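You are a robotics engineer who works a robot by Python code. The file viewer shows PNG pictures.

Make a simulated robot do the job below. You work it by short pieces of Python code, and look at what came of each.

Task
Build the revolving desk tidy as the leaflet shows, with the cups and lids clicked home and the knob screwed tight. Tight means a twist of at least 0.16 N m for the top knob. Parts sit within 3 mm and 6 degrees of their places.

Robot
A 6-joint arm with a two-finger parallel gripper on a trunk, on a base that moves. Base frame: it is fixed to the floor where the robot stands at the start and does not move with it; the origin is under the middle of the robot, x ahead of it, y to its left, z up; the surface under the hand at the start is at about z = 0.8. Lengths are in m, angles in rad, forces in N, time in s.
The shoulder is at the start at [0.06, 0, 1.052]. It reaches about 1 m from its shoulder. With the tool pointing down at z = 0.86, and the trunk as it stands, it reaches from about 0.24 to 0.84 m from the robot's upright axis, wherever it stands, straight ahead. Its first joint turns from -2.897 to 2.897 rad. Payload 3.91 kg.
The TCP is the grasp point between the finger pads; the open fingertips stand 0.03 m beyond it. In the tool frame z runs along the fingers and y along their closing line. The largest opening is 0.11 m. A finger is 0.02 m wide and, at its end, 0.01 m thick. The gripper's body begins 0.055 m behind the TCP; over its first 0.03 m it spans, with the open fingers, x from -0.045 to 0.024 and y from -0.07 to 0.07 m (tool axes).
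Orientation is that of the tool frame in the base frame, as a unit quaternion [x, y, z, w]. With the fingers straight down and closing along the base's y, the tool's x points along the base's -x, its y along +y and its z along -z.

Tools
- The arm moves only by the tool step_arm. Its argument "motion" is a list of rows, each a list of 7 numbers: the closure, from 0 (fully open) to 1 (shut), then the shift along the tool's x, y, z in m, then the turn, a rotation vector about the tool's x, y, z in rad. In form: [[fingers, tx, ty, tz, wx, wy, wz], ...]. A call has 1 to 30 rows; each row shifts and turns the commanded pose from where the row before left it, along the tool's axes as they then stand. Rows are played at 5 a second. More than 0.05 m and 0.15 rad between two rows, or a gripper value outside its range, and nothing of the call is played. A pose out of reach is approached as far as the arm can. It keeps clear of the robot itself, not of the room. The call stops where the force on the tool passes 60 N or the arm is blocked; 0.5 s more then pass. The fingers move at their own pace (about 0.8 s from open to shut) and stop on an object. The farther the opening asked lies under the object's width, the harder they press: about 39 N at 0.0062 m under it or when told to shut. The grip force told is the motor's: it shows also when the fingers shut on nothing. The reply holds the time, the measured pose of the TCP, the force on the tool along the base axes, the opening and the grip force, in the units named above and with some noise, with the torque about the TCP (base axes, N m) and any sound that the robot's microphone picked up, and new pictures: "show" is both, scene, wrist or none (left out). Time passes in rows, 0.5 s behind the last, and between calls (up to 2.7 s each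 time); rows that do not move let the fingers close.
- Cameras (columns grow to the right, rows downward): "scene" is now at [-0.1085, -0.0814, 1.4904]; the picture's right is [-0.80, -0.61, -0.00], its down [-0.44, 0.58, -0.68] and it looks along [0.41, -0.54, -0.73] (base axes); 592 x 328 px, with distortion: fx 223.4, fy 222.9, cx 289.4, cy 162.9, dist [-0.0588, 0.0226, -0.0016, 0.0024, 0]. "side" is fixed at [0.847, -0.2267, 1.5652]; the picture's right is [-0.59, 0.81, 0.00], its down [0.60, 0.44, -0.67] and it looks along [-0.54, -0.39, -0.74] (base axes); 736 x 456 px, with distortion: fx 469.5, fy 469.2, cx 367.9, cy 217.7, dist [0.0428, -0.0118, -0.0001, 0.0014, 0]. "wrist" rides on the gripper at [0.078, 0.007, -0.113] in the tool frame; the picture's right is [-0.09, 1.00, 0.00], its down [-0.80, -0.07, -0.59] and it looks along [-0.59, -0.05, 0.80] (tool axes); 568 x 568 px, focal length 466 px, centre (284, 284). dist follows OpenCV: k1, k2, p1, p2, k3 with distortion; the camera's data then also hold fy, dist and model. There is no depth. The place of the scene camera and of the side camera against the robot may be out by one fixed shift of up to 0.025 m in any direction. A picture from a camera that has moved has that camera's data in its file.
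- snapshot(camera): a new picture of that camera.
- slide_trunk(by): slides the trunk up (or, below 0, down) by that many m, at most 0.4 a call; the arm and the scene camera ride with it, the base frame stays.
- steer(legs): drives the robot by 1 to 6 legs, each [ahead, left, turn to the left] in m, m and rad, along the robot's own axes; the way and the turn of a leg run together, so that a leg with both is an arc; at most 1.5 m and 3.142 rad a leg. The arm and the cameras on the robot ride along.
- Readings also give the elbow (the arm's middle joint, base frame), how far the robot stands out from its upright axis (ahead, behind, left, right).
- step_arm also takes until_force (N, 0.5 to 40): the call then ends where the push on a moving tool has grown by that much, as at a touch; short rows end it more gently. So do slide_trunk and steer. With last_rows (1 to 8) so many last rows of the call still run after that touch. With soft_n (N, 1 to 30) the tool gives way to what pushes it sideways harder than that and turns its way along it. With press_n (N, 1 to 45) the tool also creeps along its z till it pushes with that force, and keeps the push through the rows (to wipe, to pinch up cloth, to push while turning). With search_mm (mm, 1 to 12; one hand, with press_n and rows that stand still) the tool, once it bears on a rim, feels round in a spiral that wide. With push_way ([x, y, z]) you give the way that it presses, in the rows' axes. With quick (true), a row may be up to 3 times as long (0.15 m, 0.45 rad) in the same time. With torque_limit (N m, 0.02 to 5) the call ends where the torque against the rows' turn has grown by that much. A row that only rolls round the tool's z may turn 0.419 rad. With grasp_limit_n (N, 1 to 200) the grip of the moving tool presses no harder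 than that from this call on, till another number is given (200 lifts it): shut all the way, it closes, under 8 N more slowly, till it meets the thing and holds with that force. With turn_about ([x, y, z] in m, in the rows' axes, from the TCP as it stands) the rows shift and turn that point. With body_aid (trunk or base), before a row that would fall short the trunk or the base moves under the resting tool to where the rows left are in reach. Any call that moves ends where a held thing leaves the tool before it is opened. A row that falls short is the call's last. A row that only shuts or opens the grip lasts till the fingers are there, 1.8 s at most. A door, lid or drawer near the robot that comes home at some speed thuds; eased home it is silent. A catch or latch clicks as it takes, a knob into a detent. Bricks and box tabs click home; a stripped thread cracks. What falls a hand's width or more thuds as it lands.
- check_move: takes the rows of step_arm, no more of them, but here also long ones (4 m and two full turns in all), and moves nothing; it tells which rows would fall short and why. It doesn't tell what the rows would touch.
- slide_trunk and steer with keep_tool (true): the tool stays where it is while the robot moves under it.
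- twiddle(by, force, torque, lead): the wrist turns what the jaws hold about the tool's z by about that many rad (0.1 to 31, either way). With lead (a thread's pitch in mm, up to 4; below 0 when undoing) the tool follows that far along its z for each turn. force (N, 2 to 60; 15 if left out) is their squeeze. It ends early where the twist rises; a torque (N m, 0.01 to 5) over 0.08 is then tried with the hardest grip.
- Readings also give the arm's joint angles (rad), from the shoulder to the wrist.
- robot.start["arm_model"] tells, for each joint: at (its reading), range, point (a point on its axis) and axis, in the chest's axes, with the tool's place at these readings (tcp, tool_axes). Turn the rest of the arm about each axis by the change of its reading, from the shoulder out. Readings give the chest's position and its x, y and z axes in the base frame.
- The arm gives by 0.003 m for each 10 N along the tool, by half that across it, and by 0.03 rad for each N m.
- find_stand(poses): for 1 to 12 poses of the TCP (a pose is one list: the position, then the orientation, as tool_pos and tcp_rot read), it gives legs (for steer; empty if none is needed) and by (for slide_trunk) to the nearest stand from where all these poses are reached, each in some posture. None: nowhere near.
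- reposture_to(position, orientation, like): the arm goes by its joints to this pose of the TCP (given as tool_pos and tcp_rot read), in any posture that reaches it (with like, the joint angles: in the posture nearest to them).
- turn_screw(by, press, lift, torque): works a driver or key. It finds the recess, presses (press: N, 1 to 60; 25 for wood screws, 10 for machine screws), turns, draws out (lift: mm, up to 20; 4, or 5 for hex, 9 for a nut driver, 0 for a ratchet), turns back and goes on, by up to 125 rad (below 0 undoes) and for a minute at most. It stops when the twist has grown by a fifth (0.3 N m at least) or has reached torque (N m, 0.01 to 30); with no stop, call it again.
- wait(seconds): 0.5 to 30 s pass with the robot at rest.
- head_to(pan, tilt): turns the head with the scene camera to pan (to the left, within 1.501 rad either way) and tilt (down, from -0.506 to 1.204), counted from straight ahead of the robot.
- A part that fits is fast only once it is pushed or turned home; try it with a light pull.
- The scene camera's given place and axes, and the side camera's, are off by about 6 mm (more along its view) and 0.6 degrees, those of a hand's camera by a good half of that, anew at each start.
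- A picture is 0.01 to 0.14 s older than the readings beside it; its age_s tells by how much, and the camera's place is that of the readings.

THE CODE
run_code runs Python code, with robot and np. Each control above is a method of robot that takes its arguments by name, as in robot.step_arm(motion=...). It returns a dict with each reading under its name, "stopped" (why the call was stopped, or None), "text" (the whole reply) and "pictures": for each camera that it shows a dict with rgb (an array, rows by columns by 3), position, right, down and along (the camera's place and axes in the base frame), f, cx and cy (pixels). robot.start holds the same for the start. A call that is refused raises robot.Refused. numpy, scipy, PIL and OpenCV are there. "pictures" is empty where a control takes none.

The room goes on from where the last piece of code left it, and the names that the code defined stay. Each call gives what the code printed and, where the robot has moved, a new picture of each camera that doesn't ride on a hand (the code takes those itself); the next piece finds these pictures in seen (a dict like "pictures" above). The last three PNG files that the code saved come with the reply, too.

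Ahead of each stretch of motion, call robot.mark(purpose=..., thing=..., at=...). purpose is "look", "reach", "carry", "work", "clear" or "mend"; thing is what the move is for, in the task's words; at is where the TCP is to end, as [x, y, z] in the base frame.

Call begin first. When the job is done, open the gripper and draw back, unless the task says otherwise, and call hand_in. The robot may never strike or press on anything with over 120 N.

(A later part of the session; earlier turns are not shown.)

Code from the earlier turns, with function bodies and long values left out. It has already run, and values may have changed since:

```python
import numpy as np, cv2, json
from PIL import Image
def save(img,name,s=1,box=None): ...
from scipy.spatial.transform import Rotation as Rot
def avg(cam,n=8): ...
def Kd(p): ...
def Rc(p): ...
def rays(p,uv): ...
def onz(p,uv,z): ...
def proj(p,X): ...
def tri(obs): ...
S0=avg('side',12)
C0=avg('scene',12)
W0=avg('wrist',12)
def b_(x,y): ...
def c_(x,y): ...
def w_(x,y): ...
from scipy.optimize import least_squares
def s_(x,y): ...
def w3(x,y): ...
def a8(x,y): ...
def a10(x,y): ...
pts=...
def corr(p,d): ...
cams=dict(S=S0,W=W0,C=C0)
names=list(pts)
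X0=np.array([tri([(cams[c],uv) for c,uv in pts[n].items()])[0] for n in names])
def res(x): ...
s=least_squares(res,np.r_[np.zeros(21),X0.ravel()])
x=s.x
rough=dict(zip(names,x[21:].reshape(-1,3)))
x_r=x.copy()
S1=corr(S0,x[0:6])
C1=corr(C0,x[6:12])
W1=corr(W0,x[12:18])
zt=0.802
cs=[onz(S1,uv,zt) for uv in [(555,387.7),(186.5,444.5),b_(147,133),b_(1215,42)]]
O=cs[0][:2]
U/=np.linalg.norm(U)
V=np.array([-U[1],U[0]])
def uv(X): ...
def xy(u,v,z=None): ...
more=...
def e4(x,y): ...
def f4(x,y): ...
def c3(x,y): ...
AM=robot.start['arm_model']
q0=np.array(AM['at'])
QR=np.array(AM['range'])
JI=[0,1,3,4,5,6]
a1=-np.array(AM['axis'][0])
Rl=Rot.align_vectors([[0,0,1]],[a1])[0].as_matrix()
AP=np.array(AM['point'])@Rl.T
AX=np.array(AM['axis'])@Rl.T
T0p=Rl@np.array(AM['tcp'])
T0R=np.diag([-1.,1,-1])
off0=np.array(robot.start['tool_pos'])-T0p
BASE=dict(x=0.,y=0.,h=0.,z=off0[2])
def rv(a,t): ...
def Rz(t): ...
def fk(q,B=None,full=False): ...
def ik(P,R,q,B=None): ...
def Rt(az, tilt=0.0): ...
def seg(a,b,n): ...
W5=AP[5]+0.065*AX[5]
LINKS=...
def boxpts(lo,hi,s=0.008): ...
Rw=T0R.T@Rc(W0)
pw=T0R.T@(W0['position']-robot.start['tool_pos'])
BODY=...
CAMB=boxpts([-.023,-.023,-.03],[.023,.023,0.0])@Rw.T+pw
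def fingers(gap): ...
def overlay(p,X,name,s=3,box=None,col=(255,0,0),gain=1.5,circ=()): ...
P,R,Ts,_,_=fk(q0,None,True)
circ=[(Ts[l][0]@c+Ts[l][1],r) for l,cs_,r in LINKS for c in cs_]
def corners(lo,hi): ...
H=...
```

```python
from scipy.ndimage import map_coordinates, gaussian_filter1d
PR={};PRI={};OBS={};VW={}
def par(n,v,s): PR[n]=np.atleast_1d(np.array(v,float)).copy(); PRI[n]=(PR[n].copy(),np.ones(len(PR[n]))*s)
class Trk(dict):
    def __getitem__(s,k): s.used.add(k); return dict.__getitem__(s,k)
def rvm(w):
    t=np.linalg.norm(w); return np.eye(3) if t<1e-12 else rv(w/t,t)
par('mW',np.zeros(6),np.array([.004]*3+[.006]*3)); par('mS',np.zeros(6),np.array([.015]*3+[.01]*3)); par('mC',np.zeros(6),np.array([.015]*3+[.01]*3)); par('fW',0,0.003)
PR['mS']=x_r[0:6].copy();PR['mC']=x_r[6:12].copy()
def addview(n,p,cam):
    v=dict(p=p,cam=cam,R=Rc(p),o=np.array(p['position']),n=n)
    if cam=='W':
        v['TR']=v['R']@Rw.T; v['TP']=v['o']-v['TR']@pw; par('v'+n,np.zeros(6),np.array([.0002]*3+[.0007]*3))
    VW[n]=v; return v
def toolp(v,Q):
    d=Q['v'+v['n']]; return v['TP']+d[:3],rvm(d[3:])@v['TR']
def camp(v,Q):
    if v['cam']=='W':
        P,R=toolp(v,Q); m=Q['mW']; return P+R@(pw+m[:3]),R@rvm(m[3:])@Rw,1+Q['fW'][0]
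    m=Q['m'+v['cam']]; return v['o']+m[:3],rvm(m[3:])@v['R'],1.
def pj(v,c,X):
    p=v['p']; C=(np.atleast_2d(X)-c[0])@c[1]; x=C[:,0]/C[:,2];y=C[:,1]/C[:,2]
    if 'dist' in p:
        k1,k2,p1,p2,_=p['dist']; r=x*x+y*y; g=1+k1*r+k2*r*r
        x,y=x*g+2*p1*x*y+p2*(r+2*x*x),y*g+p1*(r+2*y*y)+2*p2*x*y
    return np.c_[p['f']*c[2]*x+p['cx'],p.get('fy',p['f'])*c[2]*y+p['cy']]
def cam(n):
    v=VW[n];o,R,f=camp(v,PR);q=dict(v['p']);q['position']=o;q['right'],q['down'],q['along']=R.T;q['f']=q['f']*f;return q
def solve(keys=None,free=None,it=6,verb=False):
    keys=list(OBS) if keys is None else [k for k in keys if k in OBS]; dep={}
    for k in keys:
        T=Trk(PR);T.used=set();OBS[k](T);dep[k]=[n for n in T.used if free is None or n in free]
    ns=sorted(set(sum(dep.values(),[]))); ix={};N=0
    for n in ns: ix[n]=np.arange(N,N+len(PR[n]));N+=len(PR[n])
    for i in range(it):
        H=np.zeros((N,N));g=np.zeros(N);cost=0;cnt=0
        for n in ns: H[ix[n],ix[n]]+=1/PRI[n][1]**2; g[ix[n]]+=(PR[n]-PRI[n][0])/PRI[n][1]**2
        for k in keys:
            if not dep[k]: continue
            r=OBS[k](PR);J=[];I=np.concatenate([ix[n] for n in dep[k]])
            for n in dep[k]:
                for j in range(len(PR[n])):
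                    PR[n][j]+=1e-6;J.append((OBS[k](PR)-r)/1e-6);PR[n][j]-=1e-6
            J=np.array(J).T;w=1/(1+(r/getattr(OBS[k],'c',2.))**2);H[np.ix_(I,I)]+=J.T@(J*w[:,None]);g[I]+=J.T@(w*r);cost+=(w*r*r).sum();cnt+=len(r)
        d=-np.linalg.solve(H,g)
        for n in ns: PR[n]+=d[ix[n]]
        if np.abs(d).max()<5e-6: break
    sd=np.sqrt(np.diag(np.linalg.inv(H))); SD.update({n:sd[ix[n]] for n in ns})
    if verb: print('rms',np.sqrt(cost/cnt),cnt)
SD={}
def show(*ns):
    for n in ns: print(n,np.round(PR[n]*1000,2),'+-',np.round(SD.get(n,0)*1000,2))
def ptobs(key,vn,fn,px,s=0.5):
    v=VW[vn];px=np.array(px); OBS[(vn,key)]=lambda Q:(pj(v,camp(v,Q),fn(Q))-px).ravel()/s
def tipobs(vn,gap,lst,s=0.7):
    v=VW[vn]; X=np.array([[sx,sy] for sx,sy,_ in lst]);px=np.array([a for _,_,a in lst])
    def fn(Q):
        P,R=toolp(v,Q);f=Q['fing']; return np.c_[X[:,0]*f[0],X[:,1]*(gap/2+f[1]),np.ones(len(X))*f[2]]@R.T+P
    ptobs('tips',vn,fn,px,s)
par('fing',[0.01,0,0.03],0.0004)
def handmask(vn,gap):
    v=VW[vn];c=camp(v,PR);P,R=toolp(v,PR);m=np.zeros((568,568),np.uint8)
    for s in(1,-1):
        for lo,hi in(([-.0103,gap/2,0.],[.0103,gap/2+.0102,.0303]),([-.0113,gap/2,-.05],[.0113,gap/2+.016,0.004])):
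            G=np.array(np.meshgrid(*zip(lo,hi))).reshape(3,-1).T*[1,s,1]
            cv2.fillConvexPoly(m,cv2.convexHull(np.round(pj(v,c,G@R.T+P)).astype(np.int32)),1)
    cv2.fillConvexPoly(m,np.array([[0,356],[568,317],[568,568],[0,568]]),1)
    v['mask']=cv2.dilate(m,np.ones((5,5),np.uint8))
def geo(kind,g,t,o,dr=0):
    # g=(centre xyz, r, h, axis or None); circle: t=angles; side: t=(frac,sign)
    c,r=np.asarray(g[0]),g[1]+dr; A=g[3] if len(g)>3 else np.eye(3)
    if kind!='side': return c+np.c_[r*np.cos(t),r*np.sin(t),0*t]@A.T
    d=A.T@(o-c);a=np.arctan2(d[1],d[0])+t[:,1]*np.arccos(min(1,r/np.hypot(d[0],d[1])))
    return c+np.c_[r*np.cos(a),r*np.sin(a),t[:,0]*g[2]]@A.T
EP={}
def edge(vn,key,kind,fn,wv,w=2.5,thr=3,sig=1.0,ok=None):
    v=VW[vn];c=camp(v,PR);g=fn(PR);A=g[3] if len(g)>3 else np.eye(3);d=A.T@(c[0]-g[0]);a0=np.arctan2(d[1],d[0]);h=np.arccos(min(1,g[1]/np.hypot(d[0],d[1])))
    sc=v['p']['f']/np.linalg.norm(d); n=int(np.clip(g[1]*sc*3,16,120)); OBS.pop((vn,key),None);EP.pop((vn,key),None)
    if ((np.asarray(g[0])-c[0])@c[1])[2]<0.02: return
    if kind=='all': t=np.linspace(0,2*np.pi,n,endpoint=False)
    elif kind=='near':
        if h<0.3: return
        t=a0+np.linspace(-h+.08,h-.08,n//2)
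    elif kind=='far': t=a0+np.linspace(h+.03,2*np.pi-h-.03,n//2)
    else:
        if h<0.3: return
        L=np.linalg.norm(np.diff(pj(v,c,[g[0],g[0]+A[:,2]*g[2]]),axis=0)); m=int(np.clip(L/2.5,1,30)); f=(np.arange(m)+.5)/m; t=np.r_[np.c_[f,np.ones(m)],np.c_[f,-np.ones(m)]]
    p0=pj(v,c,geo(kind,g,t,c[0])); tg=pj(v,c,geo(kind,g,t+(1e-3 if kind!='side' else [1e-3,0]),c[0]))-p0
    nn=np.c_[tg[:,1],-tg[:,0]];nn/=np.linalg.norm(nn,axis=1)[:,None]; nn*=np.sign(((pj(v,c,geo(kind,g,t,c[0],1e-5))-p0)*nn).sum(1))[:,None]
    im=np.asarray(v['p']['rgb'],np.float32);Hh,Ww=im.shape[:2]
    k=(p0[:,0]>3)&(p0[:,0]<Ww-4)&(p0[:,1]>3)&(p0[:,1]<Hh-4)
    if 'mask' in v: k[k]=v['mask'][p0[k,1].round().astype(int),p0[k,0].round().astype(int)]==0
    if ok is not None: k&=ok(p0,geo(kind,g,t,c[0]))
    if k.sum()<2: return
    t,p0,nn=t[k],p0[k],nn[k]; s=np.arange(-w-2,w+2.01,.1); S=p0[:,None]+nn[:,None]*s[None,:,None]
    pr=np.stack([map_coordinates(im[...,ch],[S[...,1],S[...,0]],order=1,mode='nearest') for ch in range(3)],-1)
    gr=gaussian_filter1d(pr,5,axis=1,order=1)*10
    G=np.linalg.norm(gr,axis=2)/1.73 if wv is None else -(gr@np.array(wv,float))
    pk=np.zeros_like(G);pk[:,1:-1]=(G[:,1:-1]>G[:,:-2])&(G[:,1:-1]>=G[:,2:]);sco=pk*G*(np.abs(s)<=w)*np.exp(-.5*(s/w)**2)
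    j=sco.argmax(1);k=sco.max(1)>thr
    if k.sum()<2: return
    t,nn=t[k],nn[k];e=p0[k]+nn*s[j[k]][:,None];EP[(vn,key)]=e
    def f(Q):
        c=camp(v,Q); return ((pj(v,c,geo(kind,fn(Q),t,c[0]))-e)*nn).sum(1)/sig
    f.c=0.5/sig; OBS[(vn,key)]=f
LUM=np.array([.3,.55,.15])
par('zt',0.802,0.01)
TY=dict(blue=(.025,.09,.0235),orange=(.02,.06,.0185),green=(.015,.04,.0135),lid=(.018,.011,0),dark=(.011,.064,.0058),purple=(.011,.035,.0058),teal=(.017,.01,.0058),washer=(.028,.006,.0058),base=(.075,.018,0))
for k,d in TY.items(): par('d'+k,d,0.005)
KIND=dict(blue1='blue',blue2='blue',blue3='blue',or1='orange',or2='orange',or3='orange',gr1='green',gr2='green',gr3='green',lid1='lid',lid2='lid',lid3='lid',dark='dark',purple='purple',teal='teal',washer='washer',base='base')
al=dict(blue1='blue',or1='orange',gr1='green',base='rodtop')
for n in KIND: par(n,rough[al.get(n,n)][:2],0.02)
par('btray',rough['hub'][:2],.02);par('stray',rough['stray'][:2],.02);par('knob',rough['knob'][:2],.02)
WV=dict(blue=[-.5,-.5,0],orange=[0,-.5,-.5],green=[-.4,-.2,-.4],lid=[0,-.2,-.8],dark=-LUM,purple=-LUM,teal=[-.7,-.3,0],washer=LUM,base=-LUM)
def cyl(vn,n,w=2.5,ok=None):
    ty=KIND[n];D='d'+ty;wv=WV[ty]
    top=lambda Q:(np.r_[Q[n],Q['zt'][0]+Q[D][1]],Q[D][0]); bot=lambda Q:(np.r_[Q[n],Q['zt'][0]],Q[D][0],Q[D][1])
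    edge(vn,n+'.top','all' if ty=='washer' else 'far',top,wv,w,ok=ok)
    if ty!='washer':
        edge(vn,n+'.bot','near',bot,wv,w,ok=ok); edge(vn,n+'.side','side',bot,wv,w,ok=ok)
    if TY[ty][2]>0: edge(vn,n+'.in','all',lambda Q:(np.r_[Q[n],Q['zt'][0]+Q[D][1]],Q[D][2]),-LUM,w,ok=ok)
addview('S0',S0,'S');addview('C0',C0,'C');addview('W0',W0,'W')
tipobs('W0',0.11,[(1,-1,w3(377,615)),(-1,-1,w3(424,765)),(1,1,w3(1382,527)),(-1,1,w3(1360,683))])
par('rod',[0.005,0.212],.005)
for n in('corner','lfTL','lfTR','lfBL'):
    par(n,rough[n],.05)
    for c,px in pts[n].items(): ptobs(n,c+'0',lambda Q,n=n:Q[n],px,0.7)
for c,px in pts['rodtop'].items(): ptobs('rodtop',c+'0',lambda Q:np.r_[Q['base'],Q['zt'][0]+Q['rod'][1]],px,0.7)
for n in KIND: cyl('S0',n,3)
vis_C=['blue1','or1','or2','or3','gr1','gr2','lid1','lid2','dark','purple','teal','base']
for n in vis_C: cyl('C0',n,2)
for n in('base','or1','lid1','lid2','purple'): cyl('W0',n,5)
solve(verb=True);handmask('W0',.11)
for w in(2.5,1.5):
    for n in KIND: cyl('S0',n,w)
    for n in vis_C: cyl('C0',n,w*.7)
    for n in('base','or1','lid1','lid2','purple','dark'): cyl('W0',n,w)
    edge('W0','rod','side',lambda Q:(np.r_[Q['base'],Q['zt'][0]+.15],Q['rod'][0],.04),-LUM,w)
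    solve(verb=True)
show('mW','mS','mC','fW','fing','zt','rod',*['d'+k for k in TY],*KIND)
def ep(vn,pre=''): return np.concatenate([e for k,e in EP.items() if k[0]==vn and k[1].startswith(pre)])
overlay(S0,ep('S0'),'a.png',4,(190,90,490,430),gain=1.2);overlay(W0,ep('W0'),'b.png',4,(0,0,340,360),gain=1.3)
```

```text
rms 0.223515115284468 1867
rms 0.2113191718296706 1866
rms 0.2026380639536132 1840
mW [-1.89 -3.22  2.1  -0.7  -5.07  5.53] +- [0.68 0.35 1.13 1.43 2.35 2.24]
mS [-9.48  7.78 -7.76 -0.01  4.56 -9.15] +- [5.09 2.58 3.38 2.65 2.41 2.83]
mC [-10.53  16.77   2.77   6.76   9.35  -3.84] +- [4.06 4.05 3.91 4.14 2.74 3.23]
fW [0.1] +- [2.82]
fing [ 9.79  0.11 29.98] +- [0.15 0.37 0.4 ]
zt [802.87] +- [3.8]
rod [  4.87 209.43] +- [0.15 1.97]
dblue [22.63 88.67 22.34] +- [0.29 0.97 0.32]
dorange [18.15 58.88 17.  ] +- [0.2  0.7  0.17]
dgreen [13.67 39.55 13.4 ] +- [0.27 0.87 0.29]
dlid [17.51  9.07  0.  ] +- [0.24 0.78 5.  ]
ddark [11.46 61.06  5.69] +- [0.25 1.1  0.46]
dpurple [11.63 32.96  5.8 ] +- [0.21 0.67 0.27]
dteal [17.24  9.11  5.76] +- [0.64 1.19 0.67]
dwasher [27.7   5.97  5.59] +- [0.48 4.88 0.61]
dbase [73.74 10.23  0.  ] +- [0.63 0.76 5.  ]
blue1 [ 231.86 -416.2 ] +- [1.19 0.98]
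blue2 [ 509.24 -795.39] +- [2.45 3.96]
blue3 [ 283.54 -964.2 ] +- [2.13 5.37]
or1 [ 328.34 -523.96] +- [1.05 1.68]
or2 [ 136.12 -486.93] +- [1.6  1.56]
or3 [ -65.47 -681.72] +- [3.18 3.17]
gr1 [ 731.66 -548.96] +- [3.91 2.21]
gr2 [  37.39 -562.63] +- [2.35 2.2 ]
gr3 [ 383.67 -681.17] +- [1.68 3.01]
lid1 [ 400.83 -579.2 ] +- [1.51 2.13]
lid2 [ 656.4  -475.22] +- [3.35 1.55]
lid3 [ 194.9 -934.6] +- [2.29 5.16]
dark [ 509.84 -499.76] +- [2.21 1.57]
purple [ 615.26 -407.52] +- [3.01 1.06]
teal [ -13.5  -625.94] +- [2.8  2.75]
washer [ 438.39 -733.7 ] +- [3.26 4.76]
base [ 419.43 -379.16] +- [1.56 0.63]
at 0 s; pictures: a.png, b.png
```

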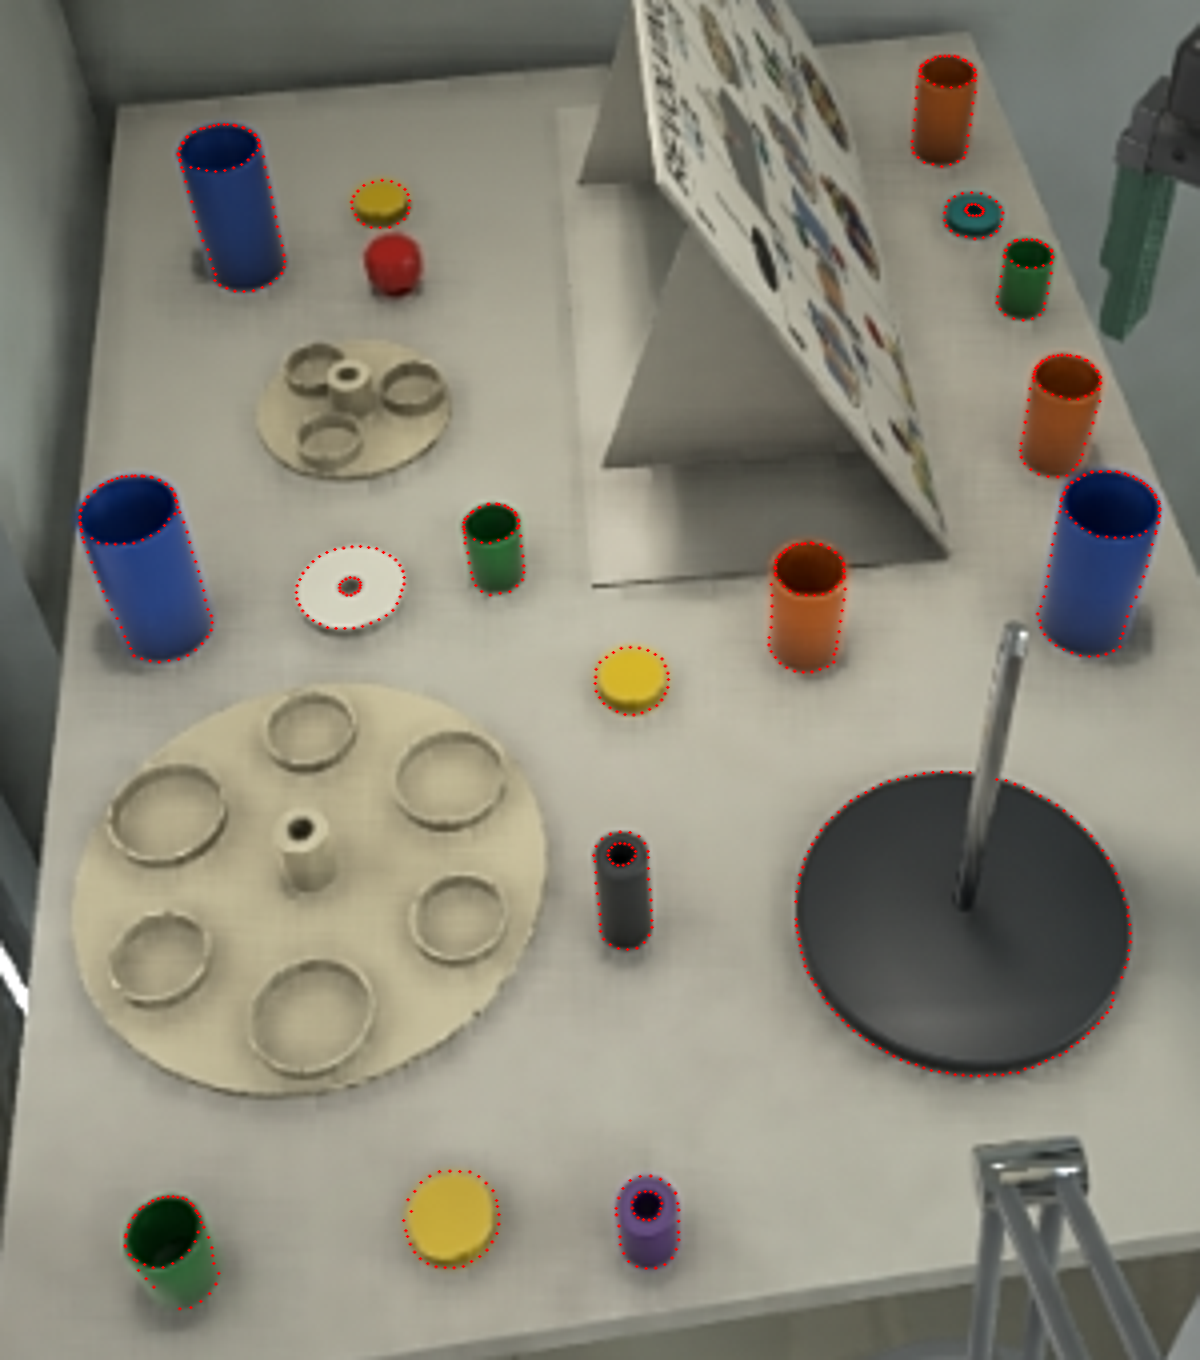

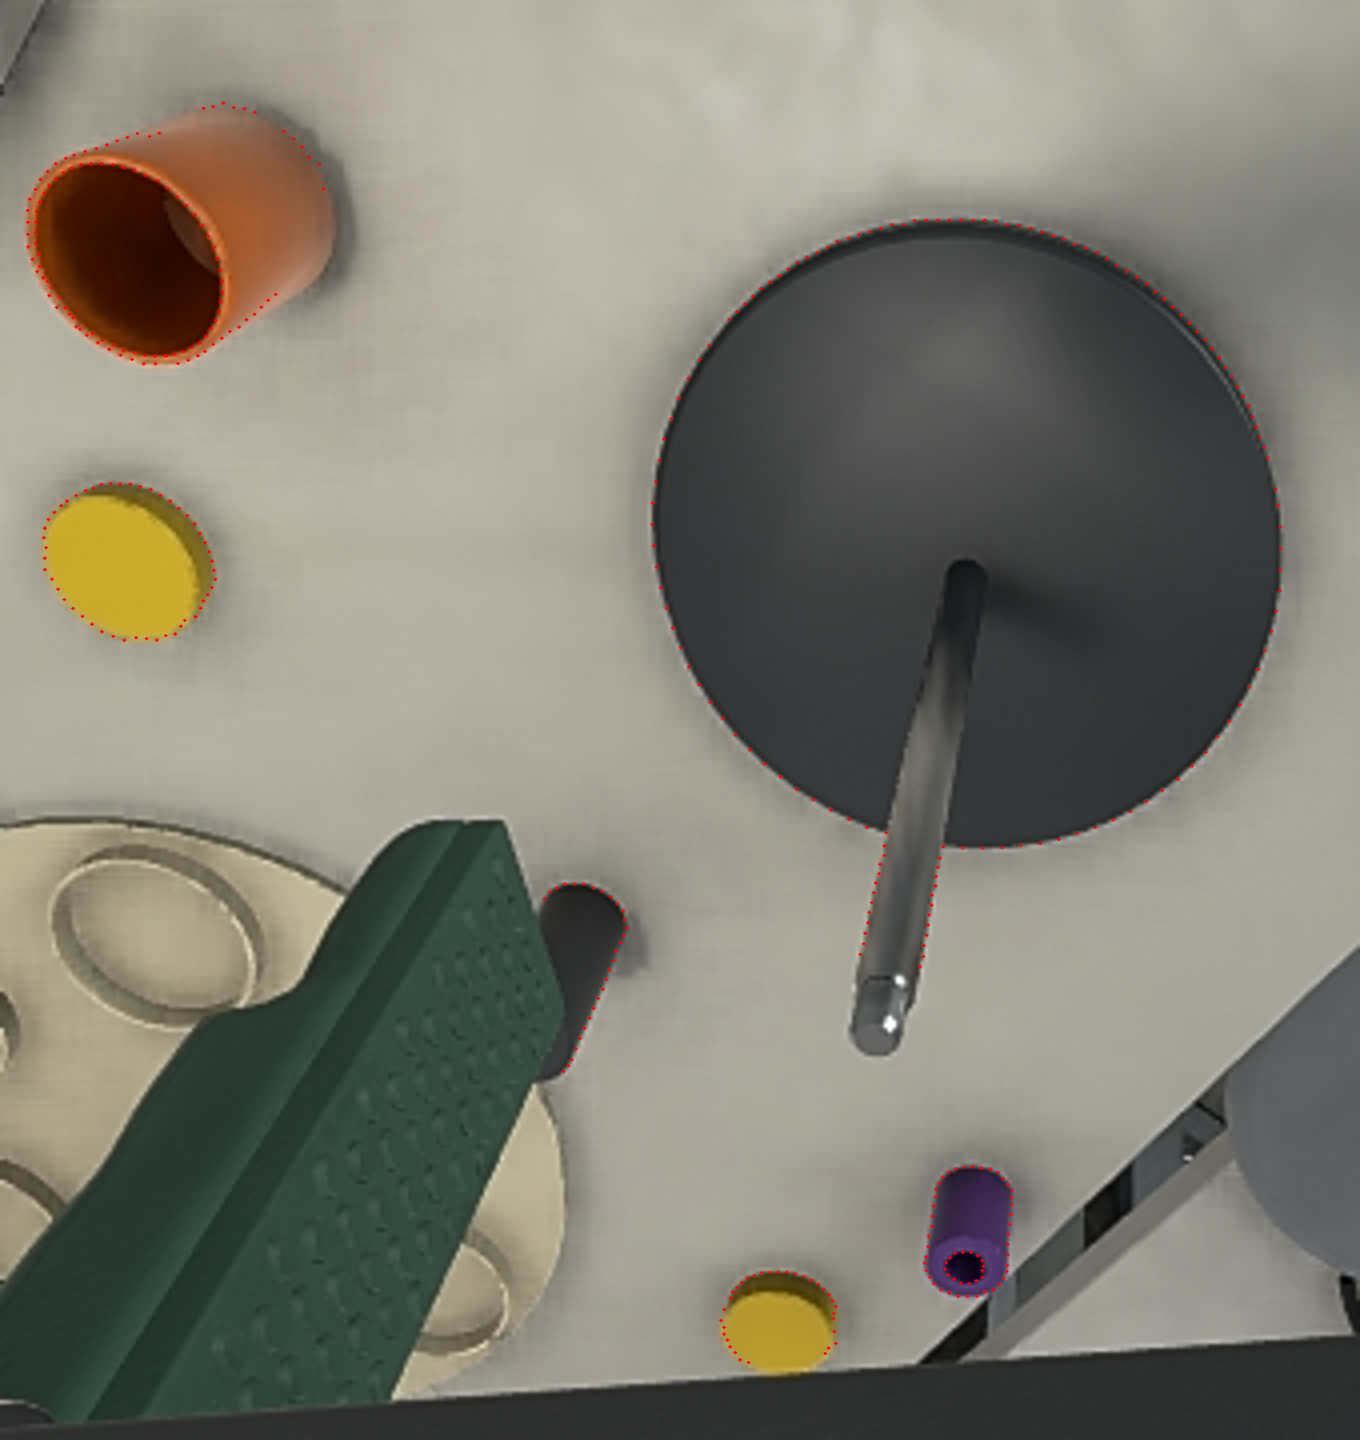

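```python
Sc=cam('S0');zt=PR['zt'][0]
cb=onz(Sc,c_(376,311),zt+.042);print(cb,onz(Sc,c_(385,363),zt+.003))
for q in[(388,187),(563,247),(573,421),(390,545),(200,470),(209,290)]:
    d=onz(Sc,c_(*q),zt+.008)-cb; print(np.hypot(*d[:2]),np.degrees(np.arctan2(d[1],d[0])))
cs2=onz(Sc,b_(436,467),zt+.028);print(cs2,onz(Sc,b_(443,508),zt+.003))
for q in[(394,457),(515,480),(412,547)]:
    d=onz(Sc,b_(*q),zt+.009)-cs2; print(np.hypot(*d[:2]),np.degrees(np.arctan2(d[1],d[0])))
print(np.linalg.norm(onz(Sc,c_(682,340),zt)-cb*[1,1,0]-[0,0,zt]),np.linalg.norm(onz(Sc,b_(564,505),zt)[:2]-cs2[:2]))
print(onz(Sc,b_(457,328),zt+.018)-onz(Sc,b_(528,328),zt+.018))
save(np.clip(S0['rgb']*1.4,0,255),'a.png',14,(245,128,315,215))
```

```text
[ 0.5733 -0.6304  0.8449] [ 0.5731 -0.6346  0.8059]
0.0787138598327103 -135.3780634794996
0.07653499559057392 166.40790459124298
0.07275957866670973 106.09436183881644
0.07286190529450097 43.66946499090481
0.07449484516070423 -18.722099275295623
0.07842587091846707 -77.61881619783162
[ 0.3368 -0.8252  0.8309] [ 0.3375 -0.825   0.8059]
0.03662138208439773 -100.57028477636403
0.03373784635979542 145.5053382045197
0.03267550450745037 19.178881286354034
0.10569248109224065 0.053943149271583835
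[ 0.0199 -0.0275  0.    ]
at 0 s; pictures: a.png
```

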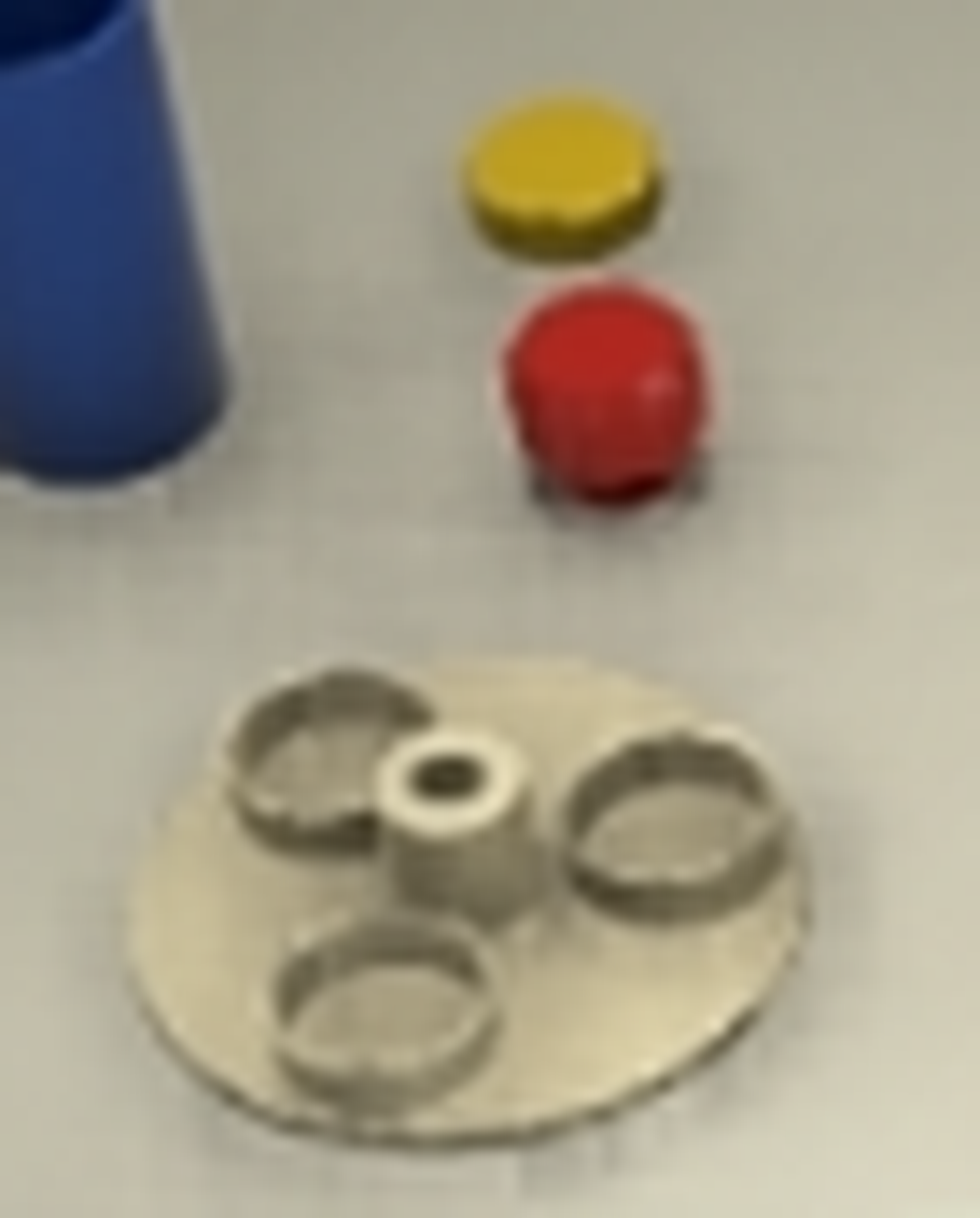

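```python
par('btray',[0.5715,-0.633],.02);par('stray',[0.3365,-0.827],.02);par('knob',onz(Sc,b_(492,326),zt+.02)[:2],.02)
O=PR['corner'][:2].copy()
CY={}
def setcy():
    zt=PR['zt'][0]
    for n,ty in KIND.items():
        if n not in GONE: CY[n]=(PR[n].copy(),PR['d'+ty][0]+.0005,zt,zt+PR['d'+ty][1])
    CY['rod']=(PR['base'].copy(),.005,zt,zt+.211);CY['dome']=(PR['base'].copy(),.045,zt,zt+.017)
    if 'btray' not in GONE: CY['btray']=(PR['btray'].copy(),.106,zt,zt+.010);CY['btray.h']=(PR['btray'].copy(),.012,zt,zt+.042)
    if 'stray' not in GONE: CY['stray']=(PR['stray'].copy(),.055,zt,zt+.011);CY['stray.h']=(PR['stray'].copy(),.012,zt,zt+.029)
    if 'knob' not in GONE: CY['knob']=(PR['knob'].copy(),.017,zt,zt+.034)
GONE=set();setcy()
from scipy.spatial import ConvexHull
LF=np.array([PR['lfTL'],PR['lfTR'],PR['lfBL'],PR['lfBL']+PR['lfTR']-PR['lfTL'],xy(.369,.29,.80),xy(.788,.268,.80)]); LFe=ConvexHull(LF).equations
lj=np.array([0.5929,-0.2745,1.017])
CAPS=dict(lamp1=(np.array([0.622,-0.2425,0.77]),lj,.028),lamp2=(lj,lj+np.r_[-.3*U-.0*V,.17],.03),lftop=(PR['lfTL'],PR['lfTR'],.003))
def sdf(X,skip=()):
    D={}
    for n,(c,r,z0,z1) in CY.items():
        if n in skip: continue
        a=np.hypot(X[:,0]-c[0],X[:,1]-c[1])-r;b=np.maximum(z0-X[:,2],X[:,2]-z1)
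        D[n]=np.hypot(np.maximum(a,0),np.maximum(b,0))+np.minimum(np.maximum(a,b),0)
    for n,(a,b,r) in CAPS.items():
        t=np.clip((X-a)@(b-a)/((b-a)@(b-a)),0,1);D[n]=np.linalg.norm(X-a-t[:,None]*(b-a),axis=1)-r
    D['leaflet']=(X@LFe[:,:3].T+LFe[:,3]).max(1)
    u=(X[:,:2]-O)@U;v=(X[:,:2]-O)@V
    if 'table' not in skip: D['table']=np.maximum(X[:,2]-PR['zt'][0],-v)
    D['wall']=0.845-u;D['window']=0.62-v
    return D
def clear(q,gap,skip=(),B=None,held=None,n=3,PRo=None):
    P,R,Ts,_,_=fk(q,B,True);out=[]
    if PRo is not None: P,R=PRo
    A=np.concatenate([cs_@Ts[l][0].T+Ts[l][1] for l,cs_,r in LINKS]);ra=np.concatenate([[r]*len(cs_) for l,cs_,r in LINKS])
    G=[('arm',A,ra,()),('body',BODY@R.T+P,0,()),('cam',CAMB@R.T+P,0,()),('fing',fingers(gap)@R.T+P,0,skip)]
    if held is not None: G.append(('held',held@R.T+P,0,skip))
    for nm,X,r,sk in G:
        for k,d in sdf(X,sk).items(): out.append((round(float((d-r).min())*1000),nm+'-'+k))
    return sorted(out)[:n]
def mkB(u,v,h,dz=0): p=xy(u,v); return dict(x=p[0],y=p[1],h=np.radians(h),z=off0[2]+dz)
def ik0(P,R,B):
    best=None
    sh=np.array([B['x'],B['y']])+.06*np.array([np.cos(B['h']),np.sin(B['h'])]);d=P[:2]-sh;a=B['h']-np.arctan2(d[1],d[0])
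    for r in(0,2,-2):
        q,e=ik(P,R,[a,.6,0,1.4,0,1.1,r],B)
        if best is None or e<best[1]-1e-4: best=(q,e)
    return best
Bc=mkB(.35,-.235,-45.4,0.0)
for nm,c,h,tilt,gap,sk in[('washer',PR['washer'],.003,48,.07,('washer','table')),('rodlow',PR['base'],.021,48,.07,('base','dome','rod')),('rodtop',PR['base'],.23,48,.07,()),('btray',PR['btray'],.025,48,.04,('btray.h',))]:
    print(nm)
    for az in range(-180,180,30):
        R=Rt(az,tilt);g=np.array([-.008,0,.028]) if nm!='btray' else np.array([0,0,.02]);P=np.r_[c,zt+h]-R@g
        q,e=ik0(P,R,Bc)
        if e<1e-3: print('  ',az,np.round(q[JI],2),clear(q,gap,sk,Bc))
```

```text
washer
   -180 [0.25 1.23 0.89 0.83 1.37 1.  ] [(-37, 'arm-leaflet'), (2, 'arm-lftop'), (11, 'fing-gr3')]
   -150 [0.18 1.39 0.56 0.62 1.78 0.82] [(-36, 'arm-leaflet'), (-19, 'arm-lftop'), (-8, 'body-blue2')]
   -30 [-0.24  1.38  0.78 -0.57  1.62 -0.64] [(-15, 'body-blue2'), (3, 'fing-blue2'), (19, 'fing-gr3')]
   0 [-0.28  1.24  1.19 -0.88  1.19 -0.74] [(11, 'fing-gr3'), (18, 'body-blue2'), (20, 'fing-blue2')]
   30 [-0.23  1.12  1.55 -1.42  0.8  -0.64] [(2, 'fing-gr3'), (17, 'fing-btray'), (21, 'body-gr3')]
   60 [-0.01  1.05  1.74 -2.35  0.56 -0.33] [(-33, 'arm-leaflet'), (5, 'fing-gr3'), (7, 'body-gr3')]
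   90 [0.21 1.02 1.63 2.7  0.36 0.28] [(-58, 'arm-leaflet'), (-25, 'arm-lftop'), (-2, 'body-gr3')]
   120 [0.24 1.02 1.43 1.55 0.54 1.03] [(-44, 'arm-leaflet'), (-33, 'arm-lftop'), (5, 'fing-gr3')]
   150 [0.27 1.11 1.2  1.09 0.94 1.09] [(-32, 'arm-leaflet'), (-11, 'arm-lftop'), (0, 'fing-gr3')]
rodlow
   -180 [-0.14  0.89  1.82  1.33  0.86  0.57] [(5, 'arm-leaflet'), (18, 'fing-table'), (19, 'cam-rod')]
   -150 [-0.22  0.95  1.61  0.91  1.12  0.62] [(12, 'arm-leaflet'), (18, 'fing-table'), (19, 'cam-rod')]
   -120 [-0.34  1.02  1.43  0.62  1.36  0.52] [(18, 'fing-table'), (19, 'cam-rod'), (34, 'body-dark')]
   -90 [-0.49  1.08  1.3   0.35  1.53  0.33] [(18, 'fing-table'), (19, 'cam-rod'), (23, 'body-dark')]
   -60 [-0.64  1.11  1.29  0.09  1.58  0.08] [(3, 'arm-lamp2'), (5, 'arm-lamp1'), (18, 'fing-table')]
   -30 [-0.8   1.1   1.39 -0.19  1.48 -0.15] [(-55, 'arm-lamp1'), (-40, 'arm-lamp2'), (18, 'fing-table')]
   0 [-0.93  1.05  1.59 -0.48  1.27 -0.31] [(-29, 'arm-lamp1'), (-26, 'arm-lamp2'), (18, 'fing-table')]
   30 [-1.02  0.99  1.87 -0.89  1.   -0.3 ] [(18, 'fing-table'), (19, 'cam-rod'), (35, 'body-rod')]
   60 [-0.95  0.94  2.15 -1.63  0.83 -0.06] [(18, 'fing-table'), (19, 'cam-rod'), (35, 'body-rod')]
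   90 [-0.65  0.95  2.31 -2.55  0.94  0.09] [(18, 'fing-table'), (19, 'cam-rod'), (35, 'body-rod')]
   150 [-0.11  0.9   2.05  2.03  0.74  0.23] [(18, 'fing-table'), (19, 'cam-rod'), (25, 'arm-blue1')]
rodtop
   -180 [-0.2   0.34  1.79  0.98  1.07  1.25] [(34, 'fing-rod'), (91, 'body-leaflet'), (92, 'arm-leaflet')]
   -150 [-0.24  0.5   1.57  0.8   1.43  1.01] [(30, 'arm-leaflet'), (34, 'fing-rod'), (85, 'arm-lftop')]
   -120 [-0.34  0.64  1.38  0.61  1.72  0.77] [(34, 'fing-rod'), (76, 'arm-leaflet'), (92, 'body-rod')]
   -90 [-0.48  0.73  1.25  0.38  1.91  0.47] [(34, 'fing-rod'), (92, 'body-rod'), (112, 'body-lamp2')]
   -60 [-0.64  0.77  1.24  0.09  1.97  0.12] [(34, 'fing-rod'), (88, 'body-lamp2'), (90, 'body-lamp1')]
   -30 [-0.8   0.74  1.34 -0.2   1.88 -0.23] [(34, 'fing-rod'), (69, 'arm-lamp2'), (79, 'body-lamp2')]
   0 [-0.93  0.66  1.53 -0.46  1.66 -0.51] [(34, 'fing-rod'), (78, 'body-lamp2'), (80, 'body-lamp1')]
   30 [-1.04  0.54  1.79 -0.72  1.37 -0.7 ] [(34, 'fing-rod'), (87, 'body-lamp2'), (89, 'body-lamp1')]
   60 [-1.05  0.39  2.07 -1.05  1.03 -0.83] [(34, 'fing-rod'), (92, 'body-rod'), (109, 'body-lamp2')]
   90 [-0.84  0.24  2.3  -1.62  0.58 -0.88] [(34, 'fing-rod'), (92, 'body-rod'), (128, 'fing-lamp2')]
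   150 [-0.32  0.18  1.98  1.1   0.58  1.58] [(34, 'fing-rod'), (92, 'body-rod'), (98, 'body-leaflet')]
btray
   -180 [-0.01  1.2   0.93  0.92  1.2   1.14] [(-30, 'arm-leaflet'), (1, 'fing-btray'), (11, 'fing-table')]
   -150 [-0.05  1.36  0.56  0.73  1.66  1.  ] [(-18, 'arm-leaflet'), (1, 'fing-btray'), (4, 'arm-lftop')]
   -30 [-0.44  1.57  0.31 -0.47  1.97 -0.63] [(-7, 'arm-rod'), (1, 'fing-btray'), (11, 'fing-table')]
   0 [-0.51  1.36  0.82 -0.71  1.48 -0.8 ] [(1, 'fing-btray'), (11, 'fing-table'), (34, 'body-btray')]
   30 [-0.52  1.2   1.25 -1.06  1.02 -0.83] [(1, 'fing-btray'), (11, 'fing-table'), (24, 'arm-rod')]
   60 [-0.4   1.1   1.58 -1.74  0.64 -0.64] [(1, 'fing-btray'), (11, 'arm-rod'), (11, 'fing-table')]
   90 [-0.15  1.04  1.63 -2.84  0.38 -0.18] [(1, 'fing-btray'), (11, 'fing-table'), (12, 'arm-leaflet')]
   120 [-0.08  1.01  1.4   1.74  0.33  1.08] [(-10, 'arm-leaflet'), (1, 'fing-btray'), (11, 'arm-lftop')]
   150 [-0.02  1.08  1.22  1.2   0.75  1.22] [(-28, 'arm-leaflet'), (1, 'fing-btray'), (7, 'arm-lftop')]
at 0 s; pictures: none, as the robot has not moved
```

```python
for B_ in(mkB(.35,-.235,-45.4,0.0),mkB(.35,-.235,-45.4,0.07)):
  print()
  for nm in['blue1','blue2','blue3','or1','or2','or3','gr1','gr2','gr3','lid1','lid2','lid3','dark','teal','stray.h','purple','knob']:
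    c,r,z0,z1=CY[nm];o=[]
    for az in (-180,-135,-90,-45,0,45,90):
        R=Rt(az);P=np.r_[c,max(z1-.02,z0+.002)+.03];q,e=ik0(P,R,B_)
        o.append((az,clear(q,2*r+.014,(nm,'table','stray'),B_,n=1)[0] if e<1e-3 else None))
    print(nm,round(q[3],2),' '.join(f'{a}:{b[0]}{b[1] if b[0]<30 else ""}' if b else f'{a}:X' for a,b in o))
```

```text
blue1 2.29 -180:50 -135:65 -90:60 -45:54 0:50 45:65 90:60
blue2 0.71 -180:-15arm-leaflet -135:-15arm-leaflet -90:-15arm-leaflet -45:-15arm-leaflet 0:-15arm-leaflet 45:-15arm-leaflet 90:X
blue3 0.55 -180:-18arm-leaflet -135:-18arm-leaflet -90:-18arm-leaflet -45:-18arm-leaflet 0:-18arm-leaflet 45:-18arm-leaflet 90:-18arm-leaflet
or1 1.9 -180:2body-leaflet -135:-1body-leaflet -90:-20body-leaflet -45:-15body-leaflet 0:-7cam-leaflet 45:-26cam-leaflet 90:-20body-leaflet
or2 2.33 -180:48 -135:47 -90:43 -45:50 0:48 45:47 90:X
or3 1.81 -180:35 -135:40 -90:38 -45:38 0:22cam-wall 45:X 90:38
gr1 0.44 -180:39 -135:42 -90:43 -45:42 0:39 45:17cam-window 90:-8cam-window
gr2 2.19 -180:49 -135:41 -90:33 -45:36 0:49 45:41 90:33
gr3 1.43 -180:-10arm-leaflet -135:-10arm-leaflet -90:-28cam-leaflet -45:-17cam-leaflet 0:-10arm-leaflet 45:-10arm-leaflet 90:X
lid1 1.62 -180:4arm-leaflet -135:-1body-leaflet -90:-4body-leaflet -45:-22cam-leaflet 0:-11cam-leaflet 45:-1body-leaflet 90:-4body-leaflet
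lid2 0.97 -180:25fing-purple -135:44 -90:35 -45:28fing-purple 0:25fing-purple 45:44 90:35
lid3 0.86 -180:-32arm-leaflet -135:-32arm-leaflet -90:-32arm-leaflet -45:-32arm-leaflet 0:-32arm-leaflet 45:-32arm-leaflet 90:-32arm-leaflet
dark 1.46 -180:33 -135:38 -90:31 -45:33 0:33 45:38 90:39
teal 2.0 -180:24fing-leaflet -135:28fing-or3 -90:17fing-or3 -45:25fing-or3 0:24fing-leaflet 45:X 90:17fing-or3
stray.h 1.08 -180:-30arm-leaflet -135:-30arm-leaflet -90:-30arm-leaflet -45:-30arm-leaflet 0:-30arm-leaflet 45:-30arm-leaflet 90:-30arm-leaflet
purple 1.21 -180:0arm-lamp2 -135:-5cam-lamp1 -90:0arm-lamp2 -45:0arm-lamp2 0:0arm-lamp2 45:0arm-lamp2 90:0arm-lamp2
knob 1.05 -180:-21arm-leaflet -135:-21arm-leaflet -90:-21arm-leaflet -45:-21arm-leaflet 0:-21arm-leaflet 45:-21arm-leaflet 90:-21arm-leaflet

blue1 2.31 -180:50 -135:65 -90:60 -45:54 0:50 45:65 90:60
blue2 0.72 -180:-12arm-leaflet -135:-12arm-leaflet -90:-12arm-leaflet -45:-12arm-leaflet 0:-12arm-leaflet 45:-12arm-leaflet 90:X
blue3 0.56 -180:-10arm-leaflet -135:-10arm-leaflet -90:-10arm-leaflet -45:-10arm-leaflet 0:-10arm-leaflet 45:-10arm-leaflet 90:-10arm-leaflet
or1 1.89 -180:2body-leaflet -135:-1body-leaflet -90:-20body-leaflet -45:-15body-leaflet 0:-7cam-leaflet 45:-26cam-leaflet 90:-20body-leaflet
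or2 2.32 -180:48 -135:47 -90:43 -45:50 0:48 45:47 90:X
or3 1.8 -180:35 -135:40 -90:38 -45:38 0:22cam-wall 45:X 90:38
gr1 0.42 -180:39 -135:42 -90:43 -45:42 0:39 45:17cam-window 90:-8cam-window
gr2 2.17 -180:49 -135:41 -90:33 -45:36 0:49 45:41 90:33
gr3 1.41 -180:-9arm-leaflet -135:-9arm-leaflet -90:-28cam-leaflet -45:-17cam-leaflet 0:-9arm-leaflet 45:-9arm-leaflet 90:X
lid1 1.6 -180:4arm-leaflet -135:-1body-leaflet -90:-4body-leaflet -45:-22cam-leaflet 0:-11cam-leaflet 45:-1body-leaflet 90:-4body-leaflet
lid2 0.95 -180:25fing-purple -135:44 -90:35 -45:28fing-purple 0:25fing-purple 45:44 90:35
lid3 0.84 -180:-23arm-leaflet -135:-23arm-leaflet -90:-23arm-leaflet -45:-23arm-leaflet 0:-23arm-leaflet 45:-23arm-leaflet 90:-23arm-leaflet
dark 1.45 -180:33 -135:38 -90:31 -45:33 0:33 45:38 90:39
teal 1.97 -180:24fing-leaflet -135:28fing-or3 -90:17fing-or3 -45:25fing-or3 0:24fing-leaflet 45:X 90:17fing-or3
stray.h 1.06 -180:-22arm-leaflet -135:-22arm-leaflet -90:-22arm-leaflet -45:-22arm-leaflet 0:-22arm-leaflet 45:-22arm-leaflet 90:-22arm-leaflet
purple 1.19 -180:0arm-lamp2 -135:-5cam-lamp1 -90:0arm-lamp2 -45:0arm-lamp2 0:0arm-lamp2 45:0arm-lamp2 90:0arm-lamp2
knob 1.03 -180:-22arm-leaflet -135:-22arm-leaflet -90:-22arm-leaflet -45:-22arm-leaflet 0:-22arm-leaflet 45:-22arm-leaflet 90:-22arm-leaflet
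at 0 s; pictures: none, as the robot has not moved
```

```python
P,R,Ts,_,_=fk(q0,None,True);w5=Ts[3][0]@W5+Ts[3][1];ax=AX[4]
def rayax(c,px,o,a):
    r=rays(c,px)[0];n=np.cross(r,a);n/=np.linalg.norm(n);d=(c['position']-o)@n
    s=np.linalg.lstsq(np.c_[a,-r],c['position']-o,rcond=None)[0][0];return round(s,3),round(abs(d),3),np.round(n*np.sign(d),2)
Cc=cam('C0');Sc=cam('S0')
for q in[(500,165),(470,178),(445,195),(420,213),(390,235),(350,243),(310,236),(275,262),(240,262),(200,245)]: print('C low',rayax(Cc,c3(*q),w5,ax))
for q in[(480,52),(430,64),(380,67),(340,60),(280,33)]: print('C up',rayax(Cc,c3(*q),w5,ax))
for q in[(640,386),(700,372),(800,335),(900,300),(1000,265),(1100,230),(1180,198)]: print('S',rayax(Sc,e4(*q),w5,ax))
w6=Ts[4][0]@AP[5]+Ts[4][1]
for q in[(318,5),(303,70),(312,180),(294,270),(277,350)]: print('wrist S',rayax(Sc,e4(*q),w6,np.array([0,0,1.])))
for q in[(603,55),(618,130),(626,195),(527,175),(545,215)]: print('wrist C',rayax(Cc,c3(*q),w6,np.array([0,0,1.])))
print(uv(PR['lfTL']),uv(PR['lfTR']),uv(PR['lfBL']))
for q in[b_(756,582),b_(724,229)]: print(uv(onz(Sc,q,zt+.002)))
# lamp upper arm: plane intersection
n1=np.cross(*rays(Cc,[c3(485,381),c3(250,300)]));n2=np.cross(*rays(Sc,[c_(1288,740),c_(1390,970)]));d=np.cross(n1,n2);d/=np.linalg.norm(d)*np.sign(d[2]);print(d[:2]@U,d[:2]@V,d[2]);dl=d
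save(np.clip(C0['rgb']*2.2,0,255),'a.png',6,(0,0,240,160))
```

```text
C low (np.float64(0.006), np.float64(0.037), array([-0.4 , -0.14, -0.91]))
C low (np.float64(-0.062), np.float64(0.035), array([-0.4 , -0.13, -0.91]))
C low (np.float64(-0.115), np.float64(0.037), array([-0.4 , -0.13, -0.91]))
C low (np.float64(-0.159), np.float64(0.038), array([-0.4 , -0.14, -0.9 ]))
C low (np.float64(-0.202), np.float64(0.039), array([-0.41, -0.14, -0.9 ]))
C low (np.float64(-0.233), np.float64(0.034), array([-0.39, -0.12, -0.91]))
C low (np.float64(-0.251), np.float64(0.026), array([-0.36, -0.08, -0.93]))
C low (np.float64(-0.28), np.float64(0.029), array([-0.37, -0.09, -0.92]))
C low (np.float64(-0.294), np.float64(0.024), array([-0.36, -0.07, -0.93]))
C low (np.float64(-0.302), np.float64(0.016), array([-0.33, -0.04, -0.94]))
C up (np.float64(0.088), np.float64(0.034), array([ 0.14, -0.2 ,  0.97]))
C up (np.float64(-0.027), np.float64(0.028), array([ 0.16, -0.17,  0.97]))
C up (np.float64(-0.104), np.float64(0.027), array([ 0.16, -0.17,  0.97]))
C up (np.float64(-0.148), np.float64(0.031), array([ 0.15, -0.18,  0.97]))
C up (np.float64(-0.197), np.float64(0.04), array([ 0.11, -0.23,  0.97]))
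S (np.float64(0.015), np.float64(0.04), array([ 0.33,  0.65, -0.69]))
S (np.float64(0.002), np.float64(0.042), array([ 0.33,  0.65, -0.69]))
S (np.float64(-0.022), np.float64(0.041), array([ 0.33,  0.65, -0.69]))
S (np.float64(-0.045), np.float64(0.042), array([ 0.33,  0.65, -0.69]))
S (np.float64(-0.068), np.float64(0.042), array([ 0.33,  0.65, -0.69]))
S (np.float64(-0.09), np.float64(0.042), array([ 0.33,  0.65, -0.69]))
S (np.float64(-0.109), np.float64(0.041), array([ 0.33,  0.65, -0.69]))
wrist S (np.float64(0.008), np.float64(0.048), array([ 0.31, -0.95, -0.  ]))
wrist S (np.float64(-0.008), np.float64(0.047), array([ 0.31, -0.95, -0.  ]))
wrist S (np.float64(-0.036), np.float64(0.038), array([ 0.29, -0.96, -0.  ]))
wrist S (np.float64(-0.063), np.float64(0.037), array([ 0.29, -0.96, -0.  ]))
wrist S (np.float64(-0.088), np.float64(0.036), array([ 0.29, -0.96, -0.  ]))
wrist C (np.float64(0.025), np.float64(0.036), array([-0.55, -0.83,  0.  ]))
wrist C (np.float64(-0.022), np.float64(0.034), array([-0.55, -0.83,  0.  ]))
wrist C (np.float64(-0.068), np.float64(0.028), array([-0.54, -0.84,  0.  ]))
wrist C (np.float64(-0.042), np.float64(0.035), array([ 0.44,  0.9 , -0.  ]))
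wrist C (np.float64(-0.072), np.float64(0.033), array([ 0.44,  0.9 , -0.  ]))
[0.3684 0.2735 1.0651] [0.7837 0.2475 1.0643] [0.3604 0.124  0.8059]
[0.4534 0.2965 0.8049]
[0.7038 0.2832 0.8049]
-0.8451182121785354 0.029479941081864386 0.5337659979035435
at 0 s; pictures: a.png
```

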